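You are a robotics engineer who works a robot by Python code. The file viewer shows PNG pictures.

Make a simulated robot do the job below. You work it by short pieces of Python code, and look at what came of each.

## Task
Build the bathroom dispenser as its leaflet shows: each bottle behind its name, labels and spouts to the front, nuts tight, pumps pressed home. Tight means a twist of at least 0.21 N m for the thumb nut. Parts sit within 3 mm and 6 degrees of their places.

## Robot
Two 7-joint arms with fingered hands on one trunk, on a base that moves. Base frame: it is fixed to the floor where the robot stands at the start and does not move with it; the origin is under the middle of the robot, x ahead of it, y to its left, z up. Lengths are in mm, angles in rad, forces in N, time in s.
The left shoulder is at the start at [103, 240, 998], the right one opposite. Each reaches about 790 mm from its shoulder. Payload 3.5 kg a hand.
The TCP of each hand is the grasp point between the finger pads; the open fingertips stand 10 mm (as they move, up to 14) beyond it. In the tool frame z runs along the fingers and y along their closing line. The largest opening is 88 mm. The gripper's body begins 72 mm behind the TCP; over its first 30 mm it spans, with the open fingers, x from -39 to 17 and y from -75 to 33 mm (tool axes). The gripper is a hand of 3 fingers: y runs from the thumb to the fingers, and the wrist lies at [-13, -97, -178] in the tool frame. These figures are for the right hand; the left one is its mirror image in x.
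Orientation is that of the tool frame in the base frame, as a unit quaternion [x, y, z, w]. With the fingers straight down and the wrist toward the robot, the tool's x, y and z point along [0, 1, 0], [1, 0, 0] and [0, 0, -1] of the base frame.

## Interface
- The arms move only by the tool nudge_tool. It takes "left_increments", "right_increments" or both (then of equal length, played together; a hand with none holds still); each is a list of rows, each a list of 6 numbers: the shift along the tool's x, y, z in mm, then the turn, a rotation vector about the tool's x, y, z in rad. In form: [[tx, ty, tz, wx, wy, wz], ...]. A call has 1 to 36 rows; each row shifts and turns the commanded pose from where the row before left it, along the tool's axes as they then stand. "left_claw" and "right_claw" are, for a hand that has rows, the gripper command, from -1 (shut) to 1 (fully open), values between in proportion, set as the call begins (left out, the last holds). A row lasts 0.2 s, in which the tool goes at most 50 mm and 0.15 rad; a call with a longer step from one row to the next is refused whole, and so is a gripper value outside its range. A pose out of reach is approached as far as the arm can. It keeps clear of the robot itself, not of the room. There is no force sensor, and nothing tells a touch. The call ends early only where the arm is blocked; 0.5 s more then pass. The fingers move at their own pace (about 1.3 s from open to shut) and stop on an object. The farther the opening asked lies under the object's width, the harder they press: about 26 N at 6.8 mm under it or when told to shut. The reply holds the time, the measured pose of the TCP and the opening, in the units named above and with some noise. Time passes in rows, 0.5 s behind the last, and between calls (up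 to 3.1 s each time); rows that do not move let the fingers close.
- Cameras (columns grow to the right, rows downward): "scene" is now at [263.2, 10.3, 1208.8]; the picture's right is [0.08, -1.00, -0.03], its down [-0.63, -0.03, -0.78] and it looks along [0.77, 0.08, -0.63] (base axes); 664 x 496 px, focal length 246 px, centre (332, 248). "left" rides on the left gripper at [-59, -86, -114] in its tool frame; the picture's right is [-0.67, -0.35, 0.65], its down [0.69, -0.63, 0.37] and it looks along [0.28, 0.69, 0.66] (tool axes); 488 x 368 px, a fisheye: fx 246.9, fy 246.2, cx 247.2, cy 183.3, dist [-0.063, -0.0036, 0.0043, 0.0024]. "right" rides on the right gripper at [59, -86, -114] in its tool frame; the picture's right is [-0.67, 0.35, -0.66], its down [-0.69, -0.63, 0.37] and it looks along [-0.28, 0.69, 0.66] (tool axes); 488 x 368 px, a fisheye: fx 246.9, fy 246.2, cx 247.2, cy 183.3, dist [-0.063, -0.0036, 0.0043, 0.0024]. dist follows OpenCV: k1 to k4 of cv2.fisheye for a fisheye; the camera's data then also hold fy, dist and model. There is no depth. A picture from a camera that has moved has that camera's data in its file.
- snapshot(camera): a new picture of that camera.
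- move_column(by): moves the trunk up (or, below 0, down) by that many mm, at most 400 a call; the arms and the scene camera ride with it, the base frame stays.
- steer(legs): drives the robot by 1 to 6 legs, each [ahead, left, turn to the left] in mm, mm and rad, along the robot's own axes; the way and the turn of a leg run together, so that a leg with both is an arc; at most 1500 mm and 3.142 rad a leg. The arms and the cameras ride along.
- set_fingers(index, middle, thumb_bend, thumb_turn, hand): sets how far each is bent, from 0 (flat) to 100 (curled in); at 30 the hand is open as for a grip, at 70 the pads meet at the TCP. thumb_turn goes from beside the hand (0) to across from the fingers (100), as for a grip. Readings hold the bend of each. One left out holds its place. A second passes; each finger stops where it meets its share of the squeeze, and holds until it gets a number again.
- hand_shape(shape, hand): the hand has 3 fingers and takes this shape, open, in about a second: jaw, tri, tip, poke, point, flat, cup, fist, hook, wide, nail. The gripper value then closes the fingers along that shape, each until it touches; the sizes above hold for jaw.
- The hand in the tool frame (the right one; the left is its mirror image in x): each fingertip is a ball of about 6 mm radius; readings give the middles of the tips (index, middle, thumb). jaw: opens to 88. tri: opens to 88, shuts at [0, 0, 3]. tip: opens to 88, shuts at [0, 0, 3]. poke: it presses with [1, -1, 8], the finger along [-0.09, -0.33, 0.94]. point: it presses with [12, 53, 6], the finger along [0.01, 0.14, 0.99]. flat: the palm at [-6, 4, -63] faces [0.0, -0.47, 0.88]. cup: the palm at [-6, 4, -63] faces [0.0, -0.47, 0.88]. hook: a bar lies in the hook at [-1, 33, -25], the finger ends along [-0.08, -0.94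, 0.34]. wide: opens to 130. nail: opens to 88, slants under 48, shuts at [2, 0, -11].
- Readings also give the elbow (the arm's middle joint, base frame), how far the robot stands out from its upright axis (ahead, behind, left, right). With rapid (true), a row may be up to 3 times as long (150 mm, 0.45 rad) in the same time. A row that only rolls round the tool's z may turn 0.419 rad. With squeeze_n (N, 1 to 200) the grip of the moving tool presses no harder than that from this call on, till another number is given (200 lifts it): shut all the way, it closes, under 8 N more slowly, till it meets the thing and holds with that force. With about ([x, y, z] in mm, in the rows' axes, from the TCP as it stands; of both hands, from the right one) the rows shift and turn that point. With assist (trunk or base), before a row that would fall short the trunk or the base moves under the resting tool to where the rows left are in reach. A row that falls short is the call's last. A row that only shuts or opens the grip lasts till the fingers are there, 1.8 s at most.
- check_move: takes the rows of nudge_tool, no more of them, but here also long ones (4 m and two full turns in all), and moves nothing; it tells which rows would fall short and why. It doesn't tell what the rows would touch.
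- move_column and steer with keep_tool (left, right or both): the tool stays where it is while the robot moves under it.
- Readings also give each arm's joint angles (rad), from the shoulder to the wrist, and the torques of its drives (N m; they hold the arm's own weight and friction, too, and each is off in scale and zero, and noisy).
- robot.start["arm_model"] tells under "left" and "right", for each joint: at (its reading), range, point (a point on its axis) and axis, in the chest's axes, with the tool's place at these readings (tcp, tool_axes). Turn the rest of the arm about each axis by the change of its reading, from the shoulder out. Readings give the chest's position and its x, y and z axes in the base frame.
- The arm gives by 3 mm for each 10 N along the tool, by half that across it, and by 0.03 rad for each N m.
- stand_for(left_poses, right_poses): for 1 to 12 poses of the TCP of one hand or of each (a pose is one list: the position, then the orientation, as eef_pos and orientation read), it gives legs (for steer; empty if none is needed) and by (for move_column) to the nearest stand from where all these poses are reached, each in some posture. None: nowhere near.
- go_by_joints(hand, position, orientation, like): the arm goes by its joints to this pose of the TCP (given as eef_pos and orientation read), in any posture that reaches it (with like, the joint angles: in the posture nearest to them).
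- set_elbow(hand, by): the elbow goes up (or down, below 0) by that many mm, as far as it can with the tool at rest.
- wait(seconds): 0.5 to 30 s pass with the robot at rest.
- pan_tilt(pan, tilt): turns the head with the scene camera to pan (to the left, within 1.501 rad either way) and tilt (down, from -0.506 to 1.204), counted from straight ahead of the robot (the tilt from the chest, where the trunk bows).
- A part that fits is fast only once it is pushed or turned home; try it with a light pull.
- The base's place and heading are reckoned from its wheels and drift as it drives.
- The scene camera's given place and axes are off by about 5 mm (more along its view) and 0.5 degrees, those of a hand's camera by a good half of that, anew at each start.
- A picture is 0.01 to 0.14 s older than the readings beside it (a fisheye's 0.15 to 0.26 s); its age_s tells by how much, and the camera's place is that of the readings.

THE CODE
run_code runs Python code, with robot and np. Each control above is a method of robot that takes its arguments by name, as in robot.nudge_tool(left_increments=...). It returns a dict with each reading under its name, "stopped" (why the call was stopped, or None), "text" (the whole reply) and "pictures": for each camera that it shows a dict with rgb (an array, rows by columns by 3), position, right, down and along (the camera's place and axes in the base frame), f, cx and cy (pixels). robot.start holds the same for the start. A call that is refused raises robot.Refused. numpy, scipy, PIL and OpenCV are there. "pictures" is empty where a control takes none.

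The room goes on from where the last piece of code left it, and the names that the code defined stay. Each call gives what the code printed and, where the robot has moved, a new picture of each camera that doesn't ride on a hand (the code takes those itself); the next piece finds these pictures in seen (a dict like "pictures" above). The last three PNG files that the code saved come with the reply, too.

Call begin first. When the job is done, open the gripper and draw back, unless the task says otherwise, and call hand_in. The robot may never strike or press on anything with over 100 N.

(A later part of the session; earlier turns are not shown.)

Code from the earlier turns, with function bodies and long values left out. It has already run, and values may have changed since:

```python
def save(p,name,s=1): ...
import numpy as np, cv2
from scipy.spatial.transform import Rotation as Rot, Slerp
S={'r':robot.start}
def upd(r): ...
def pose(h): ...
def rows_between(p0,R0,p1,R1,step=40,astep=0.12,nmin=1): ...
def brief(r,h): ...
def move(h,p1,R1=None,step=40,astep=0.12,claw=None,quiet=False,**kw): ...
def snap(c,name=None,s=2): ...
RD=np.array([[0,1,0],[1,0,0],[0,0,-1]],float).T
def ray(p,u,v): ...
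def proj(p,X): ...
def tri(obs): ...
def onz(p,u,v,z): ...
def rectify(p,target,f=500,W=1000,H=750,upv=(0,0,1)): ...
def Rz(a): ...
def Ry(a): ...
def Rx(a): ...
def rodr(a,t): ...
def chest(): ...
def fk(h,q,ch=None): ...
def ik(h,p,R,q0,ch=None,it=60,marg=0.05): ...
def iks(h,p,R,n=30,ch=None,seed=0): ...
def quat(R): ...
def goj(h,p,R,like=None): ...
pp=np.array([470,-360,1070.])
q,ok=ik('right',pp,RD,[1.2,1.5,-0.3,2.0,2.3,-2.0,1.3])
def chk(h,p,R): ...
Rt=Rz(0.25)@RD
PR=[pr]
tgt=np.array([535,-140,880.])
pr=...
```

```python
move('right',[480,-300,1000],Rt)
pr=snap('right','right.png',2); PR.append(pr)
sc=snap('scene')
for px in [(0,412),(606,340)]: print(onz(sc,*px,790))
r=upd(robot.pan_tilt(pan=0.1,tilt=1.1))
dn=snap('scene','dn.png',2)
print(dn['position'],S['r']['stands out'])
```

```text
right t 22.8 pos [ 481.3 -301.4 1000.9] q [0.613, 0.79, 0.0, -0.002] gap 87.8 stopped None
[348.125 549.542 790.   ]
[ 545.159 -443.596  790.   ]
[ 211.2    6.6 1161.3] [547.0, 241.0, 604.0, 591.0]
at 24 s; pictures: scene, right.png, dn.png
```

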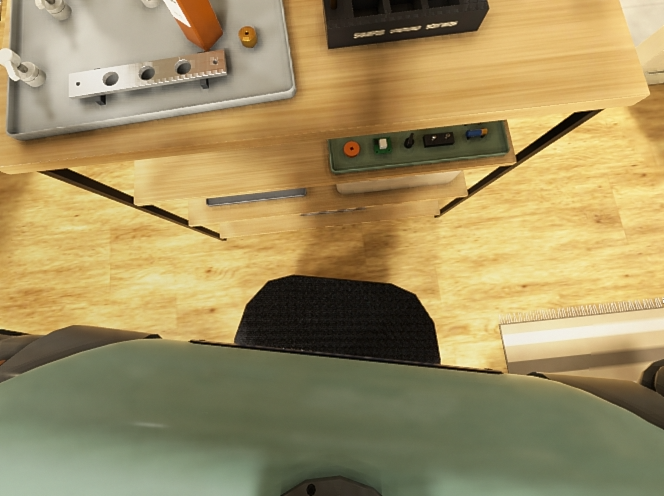

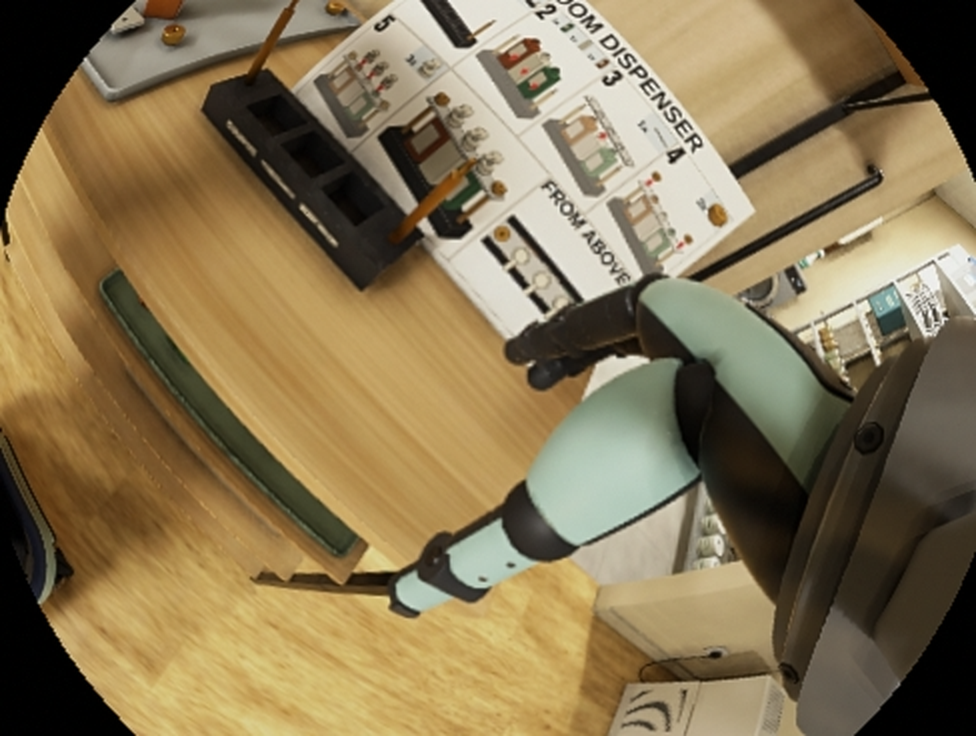

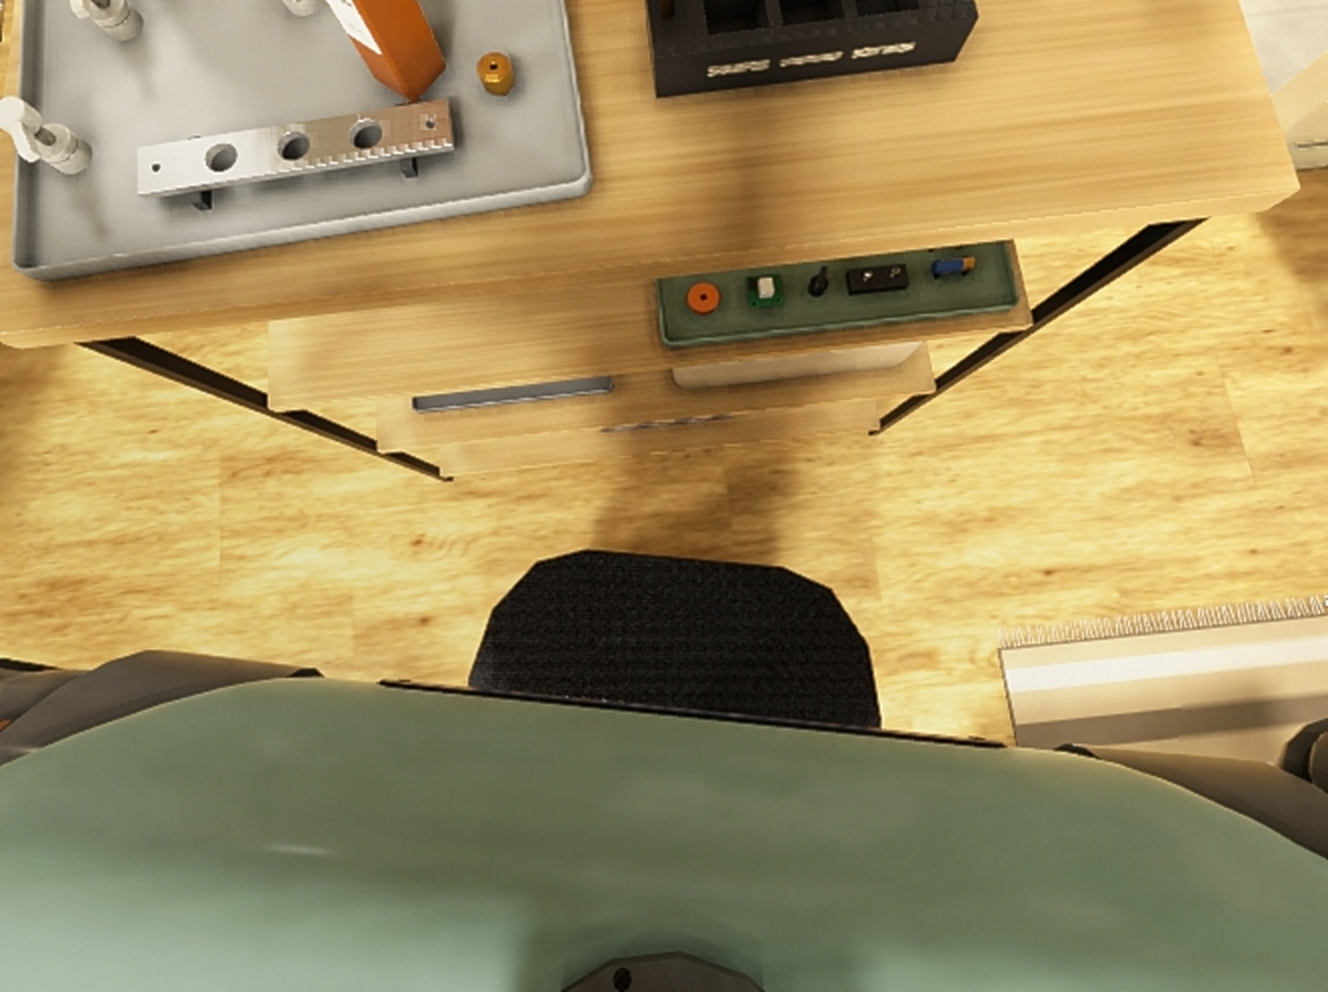

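```python
for px in [(590,550),(780,567)]: print('base front',onz(dn,px[0]/2,px[1]/2,250),onz(dn,px[0]/2,px[1]/2,400))
for px in [(450,479),(872,433)]: print('legs',onz(dn,px[0]/2,px[1]/2,0))
for px in [(1298,186),(30,322),(656,97),(955,61)]: print('table/base',onz(dn,px[0]/2,px[1]/2,795))
sc0=sc
for n,px,z in [('nut1',(267,292),808),('nut2',(274,220),808),('pump1',(78,325),820),('pump2',(131,274),820),('pump3',(200,266),820),('white',(139,211),935),('green',(211,200),935),('orange',(214,243),935),('plateL',(113,329),822),('plateR',(236,311),822)]:
    print(n,onz(sc0,*px,z))
print(S['r']['robot x, y, heading'])
```

```text
base front [225.244 175.187 250.   ] [222.933 147.437 400.   ]
base front [ 227.073 -174.613  250.   ] [ 224.461 -144.786  400.   ]
legs [367.828 582.101   0.   ]
legs [ 569.5   -422.797    0.   ]
table/base [ 553.615 -452.751  795.   ]
table/base [360.145 560.855 795.   ]
table/base [603.311  62.446 795.   ]
table/base [ 652.86  -186.142  795.   ]
nut1 [599.432 196.012 808.   ]
nut2 [885.464 261.8   808.   ]
pump1 [485.024 528.12  820.   ]
pump2 [621.739 526.69  820.   ]
pump3 [658.007 376.239 820.   ]
white [713.015 510.51  935.   ]
green [771.398 364.039 935.   ]
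orange [604.224 274.443 935.   ]
plateL [480.848 450.35  822.   ]
plateR [536.345 235.817 822.   ]
[-1.7, 1.4, -0.001]
at 24 s; pictures: none, as the robot has not moved
```

```python
move('right',[430,-380,1040],RD)
r=upd(robot.pan_tilt(pan=0.1,tilt=0.5))
r=upd(robot.steer(legs=[[110,0,0],[0,0,0.192]])); print(r['text'])
```

```text
right t 25.4 pos [ 431.1 -380.2 1037.9] q [0.706, 0.708, 0.002, 0.005] gap 87.8 stopped None
time_s: 29.2
left_eef_pos: [420.4, 412.8, 1045.4]
left_orientation: [0.638, 0.77, -0.001, -0.001]
left_finger_gap: 87.8
left_shape: jaw
left_bend: [30.0, 30.0, 30.0, 97.0]
left_fingertips: [[-5.2, 48.9, 1.9], [9.1, 50.1, 2.8], [-0.3, -48.9, 0.9]]
left_joint angles: [-0.108, 1.688, 1.285, 2.229, 2.466, -2.073, 1.468]
left_joint torques: [2.76, 8.07, 2.75, -2.17, -0.24, 0.11, -0.07]
left_elbow: [131.9, 548.5, 1060.3]
right_eef_pos: [604.4, -294.4, 1038.3]
right_orientation: [0.636, 0.771, 0.002, 0.004]
right_finger_gap: 87.8
right_shape: jaw
right_bend: [30.0, 30.0, 30.0, 97.0]
right_fingertips: [[5.3, 49.2, 1.9], [-8.6, 49.3, 3.3], [0.4, -49.4, 1.3]]
right_joint angles: [0.492, 1.578, 0.698, 2.101, 2.391, -2.241, 1.431]
right_joint torques: [4.64, 10.01, 4.12, -1.13, -0.15, 0.18, 0.07]
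right_elbow: [380.7, -494.8, 1020.9]
trunk travel left (down, up): [-104.0, 351.0]
robot x, y, heading: [110.3, 0.3, 0.191]
stands out: [494.0, 259.0, 604.0, 604.0]
chest position: [176.1, 12.5, 1013.2]
chest axes: [[0.9311, 0.1759, -0.3194], [-0.1856, 0.9826, 0.0], [0.3139, 0.0593, 0.9476]]
head pan, tilt: [0.099, 0.497]
at 29 s; pictures: scene
```

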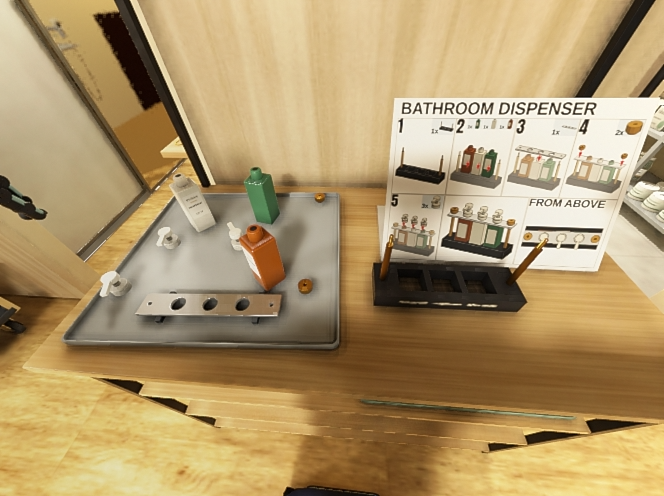

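```python
for i in range(6):
    r=upd(robot.wait(seconds=0.5)) if i%2 else upd(robot.snapshot(camera='left'))
    print(r.get('time_s'),r.get('left_eef_pos'),r.get('left_orientation'),r.get('robot x, y, heading'),r.get('chest position'),r.get('left_joint torques'),r['pictures']['left']['position'] if r['pictures'] else '')
print(robot.snapshot(camera='left')['text'])
```

```text
None None None None None None [ 346.3  339.7 1159. ]
29.7 [420.7, 412.7, 1045.4] [0.638, 0.77, -0.001, -0.001] [110.3, 0.2, 0.191] [176.3, 12.5, 1013.2] [2.78, 8.31, 2.9, -2.13, -0.19, 0.07, -0.03] 
None None None None None None [ 346.6  339.6 1159. ]
30.2 [420.7, 412.7, 1045.3] [0.638, 0.77, -0.001, -0.001] [110.3, 0.2, 0.191] [176.3, 12.4, 1013.2] [2.82, 8.33, 2.9, -2.17, -0.19, 0.06, -0.03] 
None None None None None None [ 346.6  339.6 1158.9]
30.7 [420.7, 412.7, 1045.3] [0.638, 0.77, -0.001, -0.001] [110.3, 0.2, 0.191] [176.3, 12.4, 1013.2] [2.73, 8.35, 2.91, -2.12, -0.19, 0.05, -0.03] 
taken
at 31 s; pictures: scene
```

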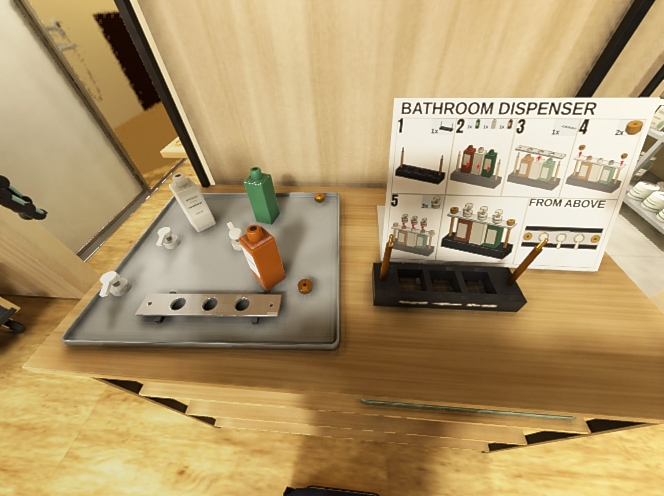

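```python
TH=0.191
def W(u,v,z): return Rz(TH)@np.array([u,v,z],float)
def UV(p): return Rz(-TH)@np.array(p,float)
def RT(yaw=0,pitch=0,roll=0):
    # yaw about vertical relative to table, pitch>0: fingers point forward; roll about forward axis
    return Rz(TH+yaw)@Rx(roll)@Ry(-pitch)@RD
def settle(t=0.5): return upd(robot.wait(seconds=t))
ALL=[]
def shot(h,name=None,s=2,wait=0.5):
    if wait: settle(wait)
    p=dict(snap(h,name,s)); 
    if h!='scene': p['tcp'],p['Rt']=pose(h); p['q']=np.array(S['r'][h+'_joint angles'])
    p['cam']=h; p['id']=len(ALL); ALL.append(p); return p
for nm,pt in [('base mid',W(639,-180,960)),('base R post',W(639,-290,950)),('base L post',W(639,-70,950)),('green',W(826,210,900)),('nut2',W(919,88,810))]:
    print(nm)
    for s in iks('left',pt,RT(),n=14)[:3]: print('  ',round(s[0],2),s[1],s[2])
move('right',W(520,-480,1030),RT())
```

```text
base mid
   0.59 [ 2.368  0.306 -1.483  1.337 -2.27   1.741 -2.107] [ 464.111  207.828 1152.368]
   0.52 [ 2.446  0.309 -1.591  1.336 -2.123  1.627 -2.048] [ 454.142  202.199 1170.838]
   0.08 [ 1.784 -0.081 -0.562  1.316  1.553 -2.784  2.305] [476.713 157.707 973.482]
base R post
   0.19 [ 2.445 -0.215 -1.525  0.52  -2.125  1.667 -2.365] [ 419.393   64.57  1104.382]
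   0.19 [ 2.435 -0.216 -1.494  0.519 -2.167  1.68  -2.372] [ 420.208   64.935 1102.738]
base L post
   0.53 [ 2.278  0.666 -1.475  1.765 -2.334  1.744 -2.045] [ 456.831  319.472 1154.24 ]
   0.48 [ 2.242  0.662 -1.43   1.765 -2.384  1.795 -2.077] [ 460.589  321.374 1144.918]
   0.05 [ 1.751  0.403 -0.793  1.749  2.804  2.694 -2.952] [490.787 295.975 994.861]
green
   0.72 [ 1.365  0.362  0.175  1.319  0.903 -2.146  0.835] [455.185 336.722 892.033]
   0.4 [ 1.535 -0.002  0.75   1.331  2.017  2.057  2.114] [474.899 234.235 910.034]
   0.29 [ 1.904  1.104 -1.442  1.342 -2.131  1.232 -2.709] [ 404.63   458.506 1078.847]
nut2
right t 31.7 pos [ 602.5 -372.5 1030.9] q [0.636, 0.771, -0.001, 0.001] gap 87.8 stopped None
at 32 s; pictures: scene
```

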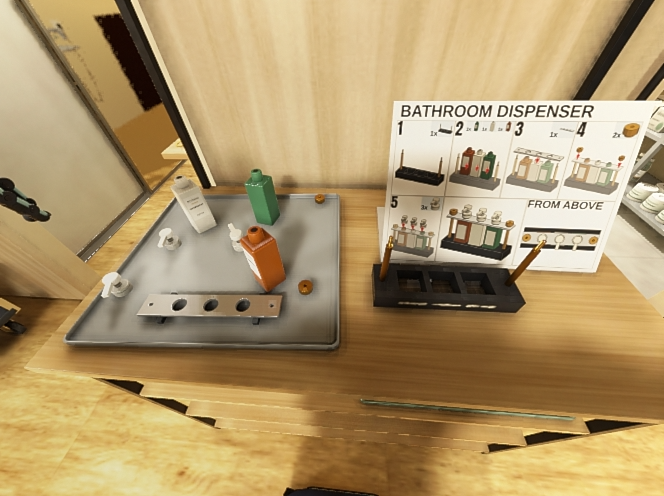

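```python
def mv(h,p,R=None,**kw):
    if R is None: R=pose(h)[1]
    p0,R_=pose(h)
    rows=rows_between(p0,R_,np.array(p,float),R,kw.get('step',40),kw.get('astep',0.12))
    if len(rows)<=36:
        t=robot.check_move(**{h+'_increments':rows})['text']
        if not t.startswith('every'): raise Exception(t)
    return move(h,p,R,**kw)
mv('left',W(560,380,1010),RT(0.0)); a=shot('left','a.png')
mv('left',W(680,400,1030),RT(-0.3)); b=shot('left','b.png')
mv('left',W(750,300,1030),RT(-0.6)); c=shot('left','c.png')
print(S['r']['left_joint angles'])
```

```text
left t 33.4 pos [ 478.4  477.3 1012.2] q [0.638, 0.77, -0.001, 0.0] gap 87.8 stopped None
left t 35.1 pos [ 590.3  522.9 1028.6] q [0.742, 0.67, -0.003, 0.0] gap 87.8 stopped None
left t 37.4 pos [ 679.3  439.4 1030.7] q [0.837, 0.548, 0.002, 0.003] gap 87.8 stopped None
[-0.716, 2.461, 1.162, 1.084, 2.717, -1.3, -0.08]
at 38 s; pictures: scene, a.png, b.png, c.png
```

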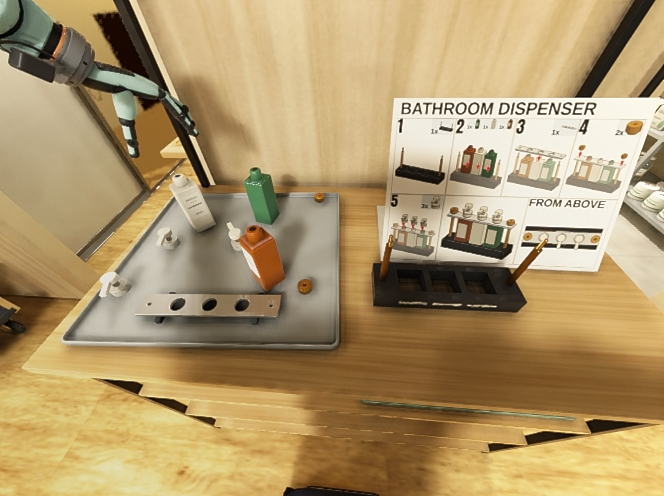

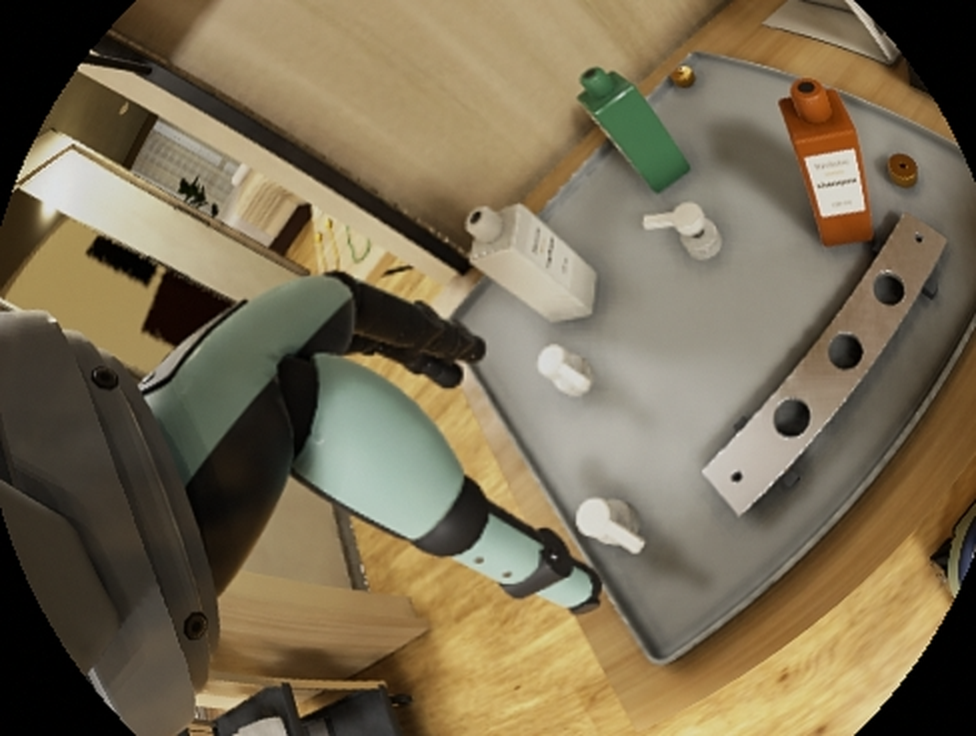

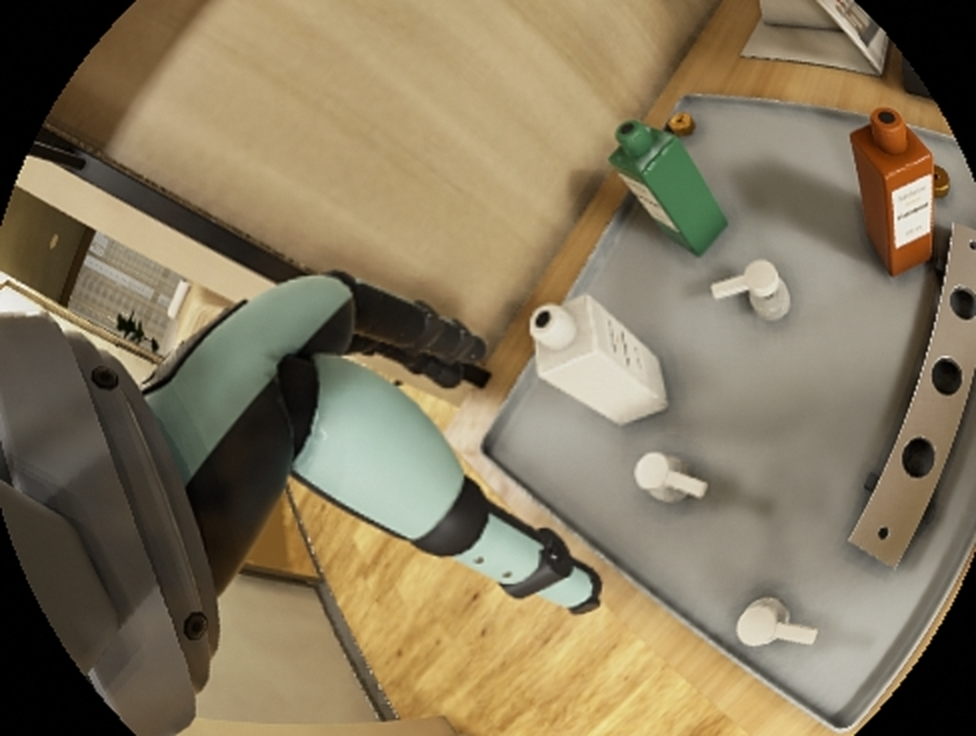

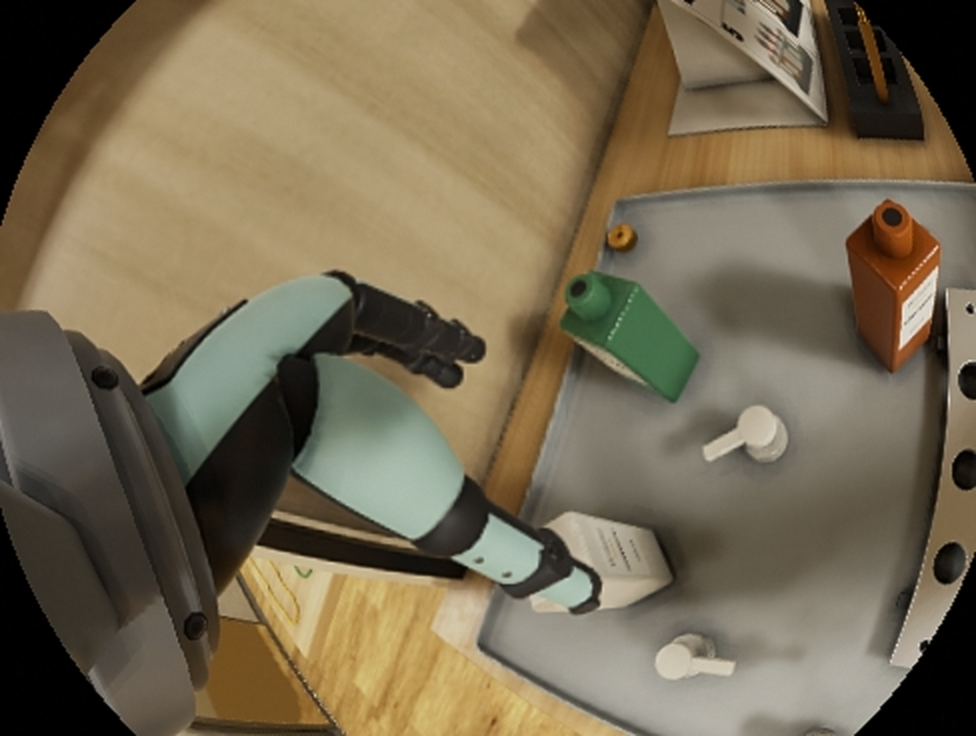

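```python
CL=[a,b,c]
views=[(W(680,150,1020),RT(-0.8)),(W(660,20,1020),RT(-0.9)),(W(660,-90,1020),RT(-0.7)),(W(640,-140,1020),RT(-0.4,0.2)),(W(600,-60,1010),RT(-0.5,0.35)),(W(600,0,1010),RT(-1.2,0.0)),(W(640,-100,1030),RT(-1.2,-0.2)),(W(560,40,1000),RT(-0.6,0.0,-0.3))]
for i,(p_,R_) in enumerate(views):
    try:
        mv('left',p_,R_); CL.append(shot('left'))
    except Exception as e: print(i,str(e)[:300])
def montage(ps,name,cols=3,s=1):
    ims=[p['rgb'] if isinstance(p,dict) else p for p in ps]; h,w=ims[0].shape[:2]
    rows=(len(ims)+cols-1)//cols; M=np.zeros((rows*h,cols*w,3),np.uint8)
    for i,im in enumerate(ims): M[i//cols*h:i//cols*h+h,i%cols*w:i%cols*w+w]=im
    save(dict(rgb=M),name,s)
montage(CL[3:],'m.png')
print(S['r']['left_joint angles'])
```

```text
left t 39.4 pos [ 638.3  276.6 1018.9] q [0.887, 0.462, 0.002, -0.005] gap 87.8 stopped None
1 left hand would fall short: row 2, 3, 4 (row 2: joint 2 at its end (1 is at the shoulder); short by 14.0 mm and 0.017 rad; another posture of the arm reaches the last pose; with assist the robot looks for a place from which the rows are in reach)
left fingertips at the last pose, as now bent (base f
2 left hand would fall short: row 2, 3, 4, 5, 6, 7 (row 2: joint 2 at its end (1 is at the shoulder); short by 20.0 mm and 0.0 rad; another posture of the arm reaches the last pose; with assist the robot looks for a place from which the rows are in reach)
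left fingertips at the last pose, as now bent 
3 left hand would fall short: row 2, 3, 4, 5, 6, 7, 8 (row 2: joint 2 at its end (1 is at the shoulder); short by 7.0 mm and 0.0 rad; another posture of the arm reaches the last pose; with assist the robot looks for a place from which the rows are in reach)
left fingertips at the last pose, as now ben
4 left hand would fall short: row 4, 5, 6 (row 4: joint 2 at its end (1 is at the shoulder); short by 27.0 mm and 0.052 rad; another posture of the arm reaches the last pose; with assist the robot looks for a place from which the rows are in reach)
left fingertips at the last pose, as now bent (base f
5 left hand would fall short: row 3, 4, 5 (row 3: joint 2 at its end (1 is at the shoulder); short by 14.0 mm and 0.035 rad; another posture of the arm reaches the last pose; with assist the robot looks for a place from which the rows are in reach)
left fingertips at the last pose, as now bent (base f
6 left hand would fall short: row 2, 3, 4, 5, 6, 7 (row 2: joint 2 at its end (1 is at the shoulder); short by 32.0 mm and 0.052 rad; another posture of the arm reaches the last pose; with assist the robot looks for a place from which the rows are in reach)
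left fingertips at the last pose, as now ben
left t 41.3 pos [ 542.5  142.8 1003.8] q [0.827, 0.541, -0.127, 0.084] gap 87.8 stopped None
[-0.375, 2.482, 1.127, 2.04, 2.374, -0.798, 0.84]
at 42 s; pictures: scene, m.png
```

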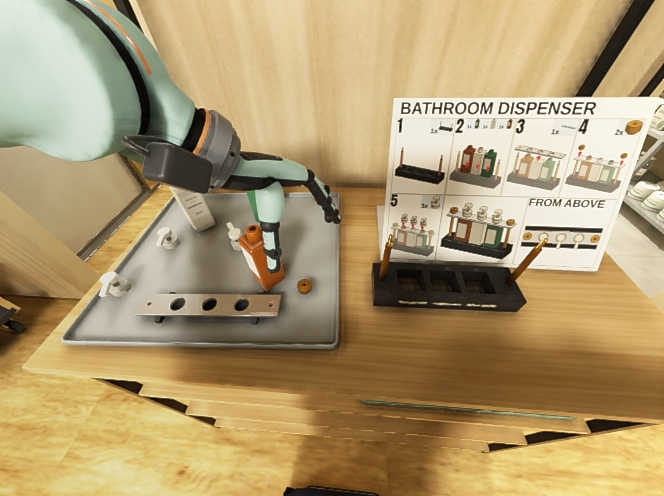

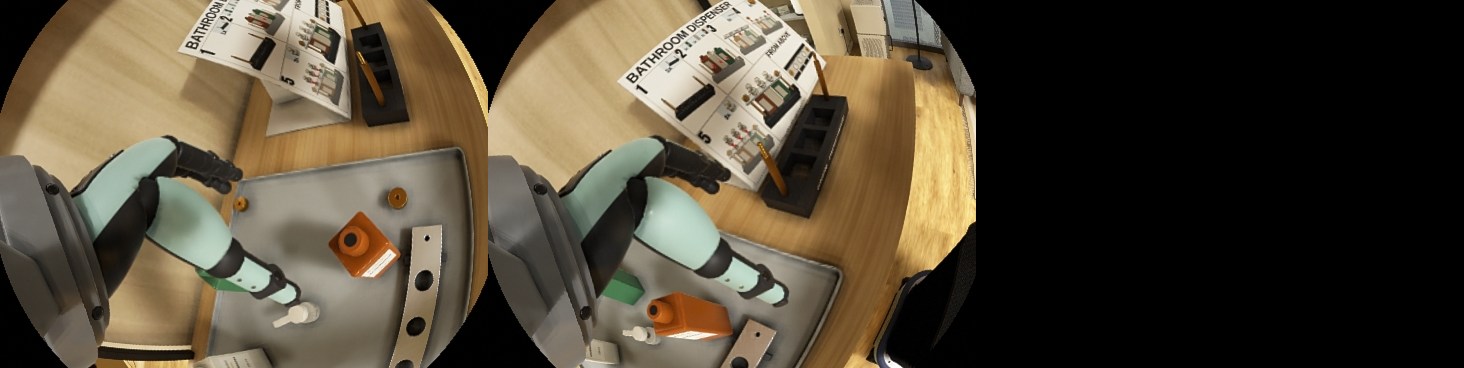

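```python
for px in [(1000,636),(1015,740),(1328,598)]: print('rug',UV(onz(dn,px[0]/2,px[1]/2,0)))
mv('left',W(540,260,1030),RT(-0.3))
upd(robot.pan_tilt(pan=-1.2,tilt=0.8)); s1=shot('scene','s1.png',1.5)
upd(robot.pan_tilt(pan=1.2,tilt=0.8)); s2=shot('scene','s2.png',1.5)
upd(robot.pan_tilt(pan=0.1,tilt=0.5))
print(UV([110.3,0.3,0]))
```

```text
rug [ -14.731 -732.421    0.   ]
rug [-234.882 -722.365    0.   ]
rug [    0.391 -1459.022     0.   ]
left t 43.5 pos [ 482.4  357.1 1028.1] q [0.745, 0.667, -0.001, 0.003] gap 87.9 stopped None
[108.351 -20.645   0.   ]
at 51 s; pictures: scene, s1.png, s2.png
```

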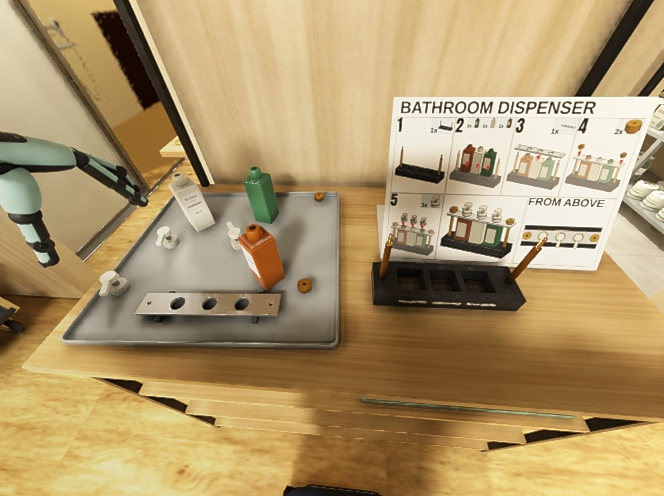

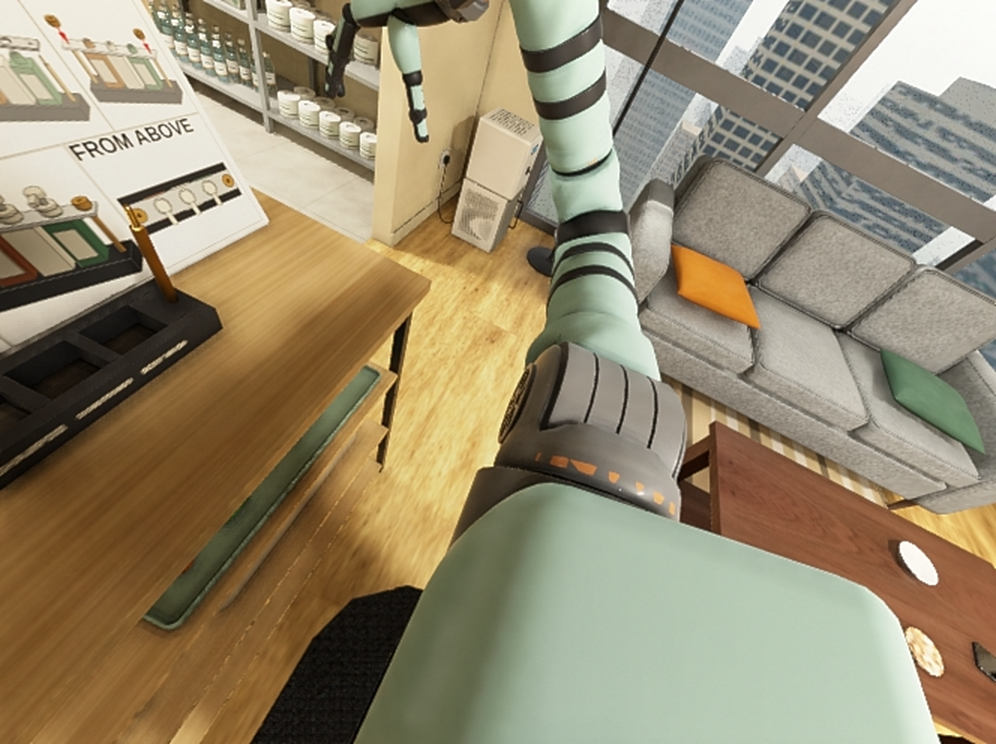

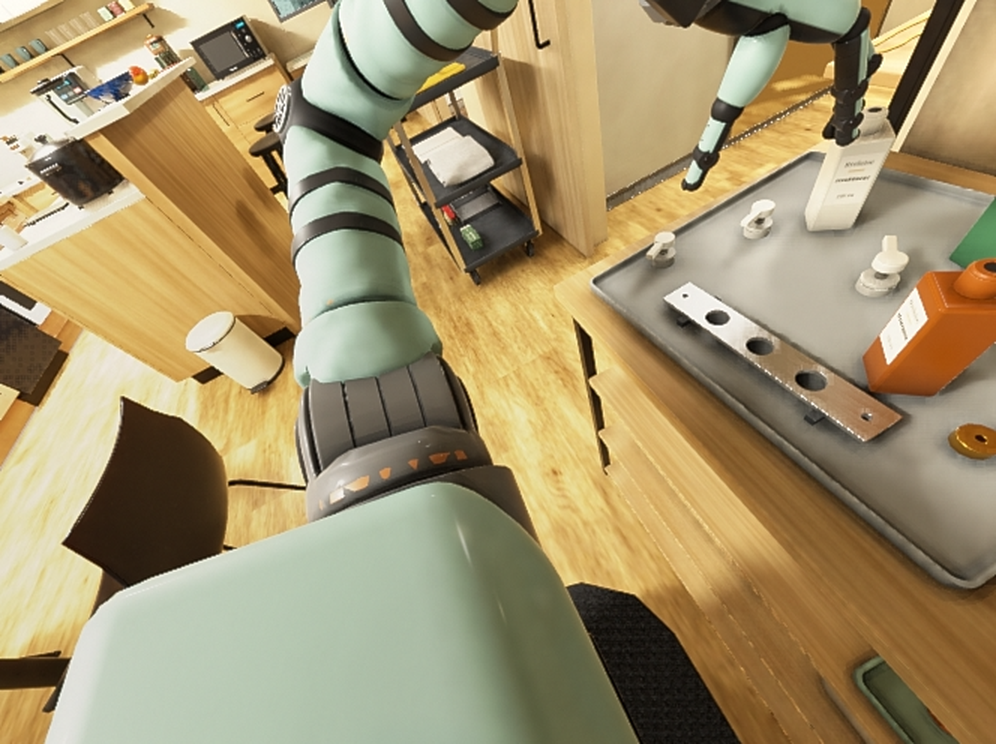

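```python
def rpos():
    x,y,t=S['r']['robot x, y, heading']; p=UV([x,y,0]); return p[0],p[1],t-TH
def drive(u,v,**kw):
    u0,v0,t=rpos(); d=Rz(-t)@np.array([u-u0,v-v0,0])
    r=upd(robot.steer(legs=[[float(d[0]),float(d[1]),0.0]],**kw)); settle(1.0); print('robot',np.array(rpos()),r['stopped']); return r
drive(108,-350)
CL=[]
views=[(W(560,-100,1000),RT(-0.3)),(W(640,-60,1020),RT(-0.6)),(W(680,-130,1020),RT(-0.3)),(W(640,-160,1000),RT(0.0)),(W(620,-200,1010),RT(0.2,0.25)),(W(600,-120,1010),RT(-0.3,0.35)),(W(600,-120,1010),RT(-0.6,0.0,-0.3)),(W(520,-160,920),RT(-0.2,0.1)),(W(540,-150,920),RT(0.3,0.1)),(W(640,-120,1000),RT(0.1,0,0.3)),(W(660,-60,1000),RT(-0.1,-0.15,-0.1))]
for i,(p_,R_) in enumerate(views):
    try:
        if i==9: mv('left',W(540,-150,1000),quiet=True)
        mv('left',p_,R_); CL.append(shot('left',wait=1.0)); print('   ',UV(pose('left')[0]),CL[-1]['q'])
    except Exception as e: print(i,str(e)[:200])
montage(CL,'m.png')
```

```text
robot [ 102.239 -349.872   -0.014] None
left t 54.8 pos [ 566.7    8.7 1000.2] q [0.746, 0.666, 0.001, -0.001] gap 87.9 stopped None
    [ 558.284  -99.392 1000.2  ] [-0.089  2.014  0.92   2.211  2.157 -1.365  1.098]
left t 57.4 pos [ 639.5   61.9 1019.4] q [0.835, 0.55, -0.001, 0.003] gap 87.9 stopped None
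    [ 639.739  -60.55  1019.4  ] [-0.272  2.164  0.887  1.744  2.48  -1.182  0.265]
left t 59.6 pos [ 691.6   -0.5 1019.4] q [0.747, 0.665, 0.001, -0.002] gap 87.9 stopped None
    [ 679.53  -130.781 1020.   ] [-0.307  2.452  0.881  1.709  2.283 -1.045  0.75 ]
left t 61.7 pos [ 658.4  -34.8 1000.5] q [0.635, 0.773, 0.0, 0.001] gap 87.9 stopped None
    [ 639.995 -158.785 1000.4  ] [-0.223  2.487  0.883  1.944  2.068 -1.183  1.436]
left t 63.8 pos [ 648.   -79.7 1009.7] q [0.551, 0.825, 0.102, 0.07] gap 87.9 stopped None
    [ 620.753 -201.407 1009.6  ] [-0.34   2.557  1.159  2.133  1.827 -1.531  2.136]
left t 66.4 pos [ 610.7   -2.6 1009.4] q [0.732, 0.658, 0.118, 0.129] gap 87.9 stopped None
    [ 598.686 -118.001 1009.2  ] [-0.414  1.962  1.171  2.311  1.609 -1.047  1.246]
left t 68.7 pos [ 613.9   -5.3 1011.4] q [0.827, 0.542, -0.122, 0.081] gap 87.9 stopped None
    [ 601.201 -121.848 1011.6  ] [-0.515  2.126  1.157  1.838  2.615 -1.155  0.407]
7 left hand would fall short: row 5 (row 5: joint 4 at its end (1 is at the shoulder); short by 10.0 mm and 0.035 rad; the last pose is in reach with the trunk moved by 50.0 mm; with assist the robot lo
left t 72.0 pos [558.9 -45.4 920.2] q [0.514, 0.856, 0.039, 0.026] gap 87.9 stopped None
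    [ 540.374 -150.93   920.3  ] [-0.337  2.382  1.019  2.485  1.805 -1.562  2.381]
left t 75.0 pos [655.    1.5 999.4] q [0.59, 0.793, 0.089, -0.123] gap 87.9 stopped None
    [ 643.177 -122.835  999.3  ] [-0.426  2.519  1.114  1.906  2.035 -1.648  1.609]
left t 77.3 pos [ 656.1   67.3 1000.2] q [0.675, 0.733, -0.089, -0.014] gap 87.9 stopped None
    [657.236 -58.025 999.7  ] [-0.595  2.241  1.199  1.676  2.297 -1.377  0.942]
at 78 s; pictures: scene, m.png
```

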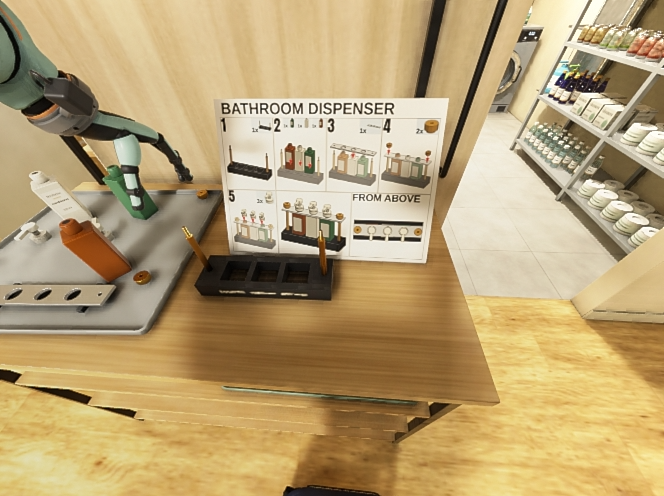

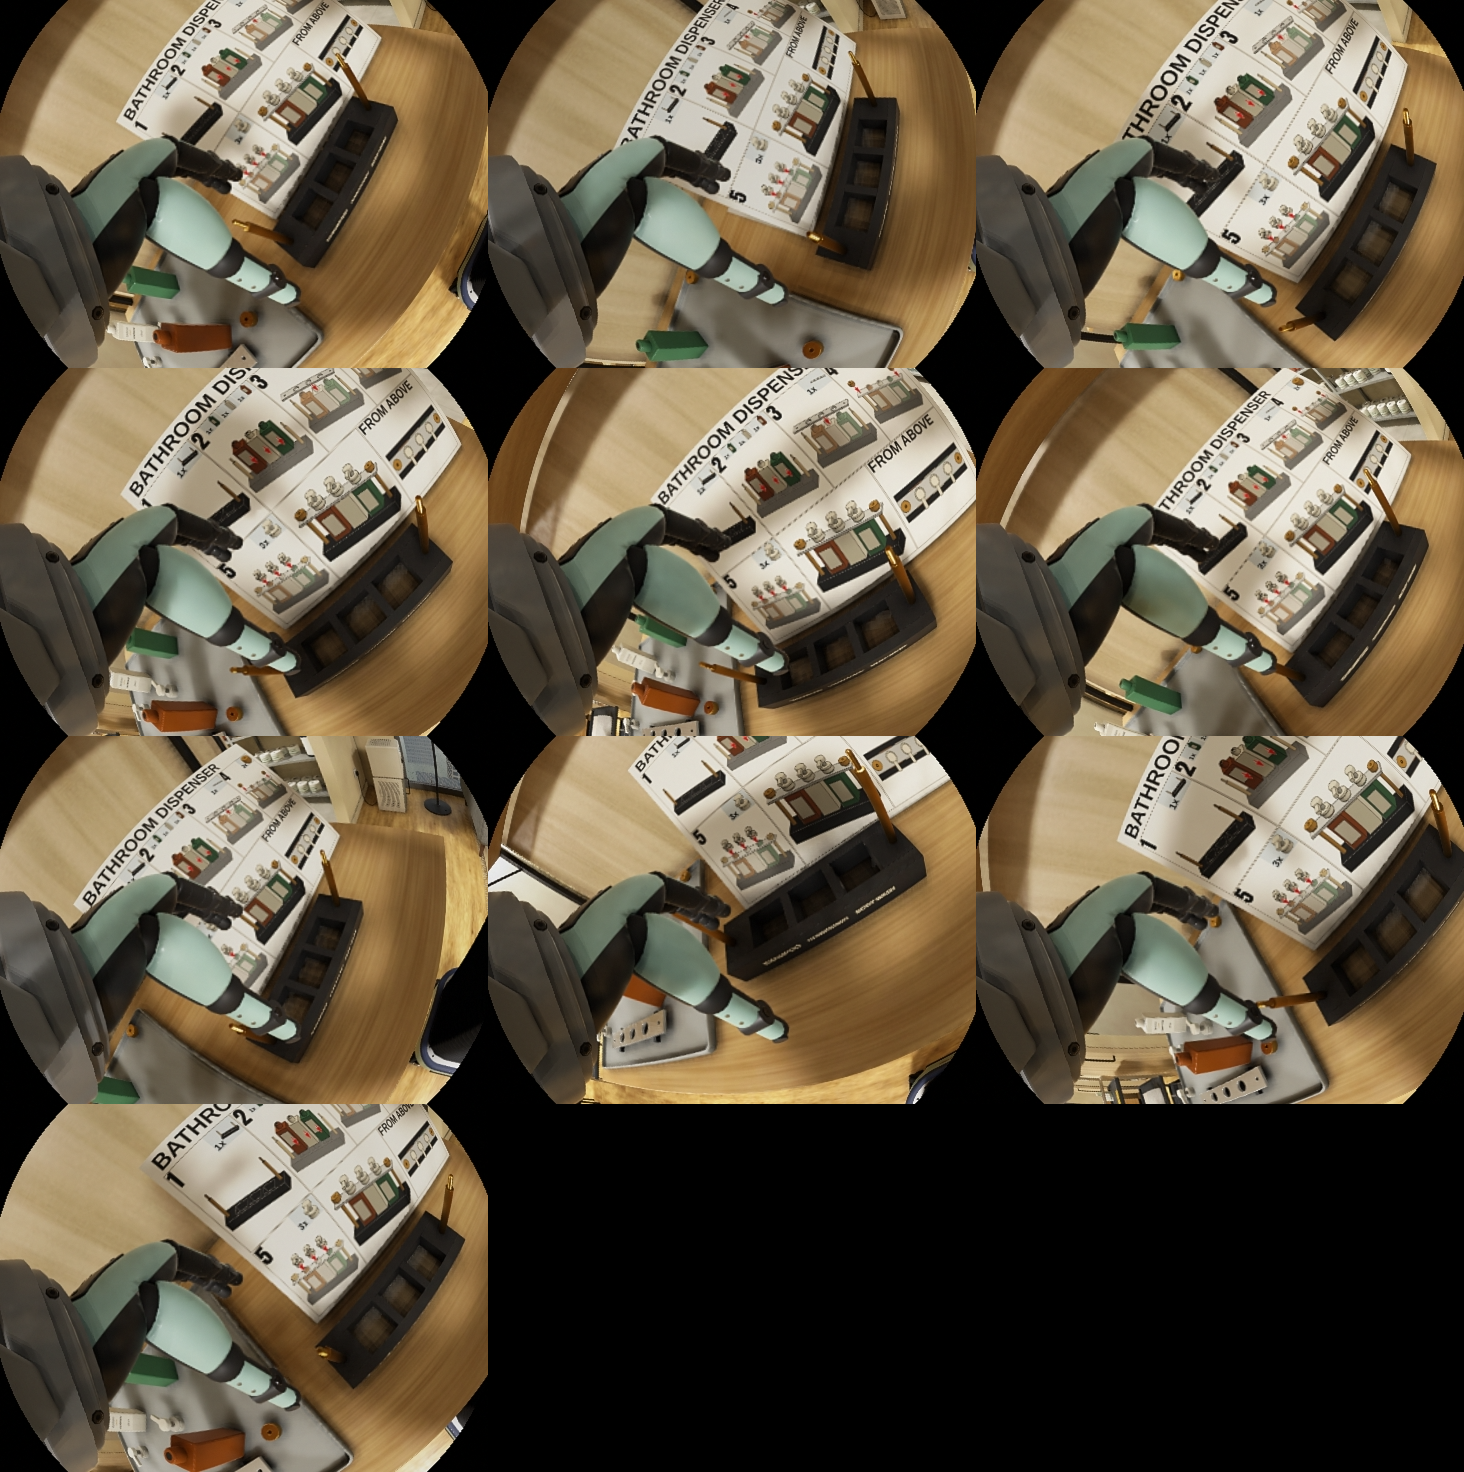

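```python
sB=shot('scene',wait=0)
for n,o in [('TL',[(CL[0],116,127),(CL[3],120,495-368),(CL[9],141,1161-1104),(CL[8],1117-976,841-736)]),('BL',[(CL[3],278,628-368),(CL[9],317,1325-1104),(CL[8],1317-976,949-736),(CL[2],1301-976,283)]),('TR',[(sB,449,97),(CL[6],228,741-736)]),('BR',[(sB,427,263),(CL[3],463,460-368),(CL[0],381,41),(CL[5],1414-976,452-368)])]:
    X,e=tri(o); print(n,UV(X),e)
def warp(p,O,ex,ey,w,h,res=1.0,interp=cv2.INTER_CUBIC,img=None):
    a,b=np.meshgrid(np.arange(int(w/res))*res,np.arange(int(h/res))*res)
    X=O+a[...,None]*ex+b[...,None]*ey
    uv=proj(p,X.reshape(-1,3)).reshape(a.shape+(2,)).astype(np.float32)
    return cv2.remap(p['rgb'] if img is None else img,uv[...,0],uv[...,1],interp)
```

```text
TL [ 846.56   -78.942 1065.308] [8.865 1.319 7.151 0.567]
BL [699.063 -80.069 815.867] [9.015 3.788 5.959 5.177]
TR [ 859.69  -495.905 1069.634] [8.002 8.002]
BR [ 688.262 -483.271  811.482] [ 8.241 16.012  6.733 11.653]
at 78 s; pictures: none, as the robot has not moved
```

```python
TLp=W(852,-79,1066); ex=W(0,-1,0); ey=W(699-852,0,812-1066); ey/=np.linalg.norm(ey)
O=TLp-20*ex-20*ey
montage([warp(p,O,ex,ey,460,340) for p in CL+[sB]],'m.png')
```

```text
at 78 s; pictures: m.png
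```

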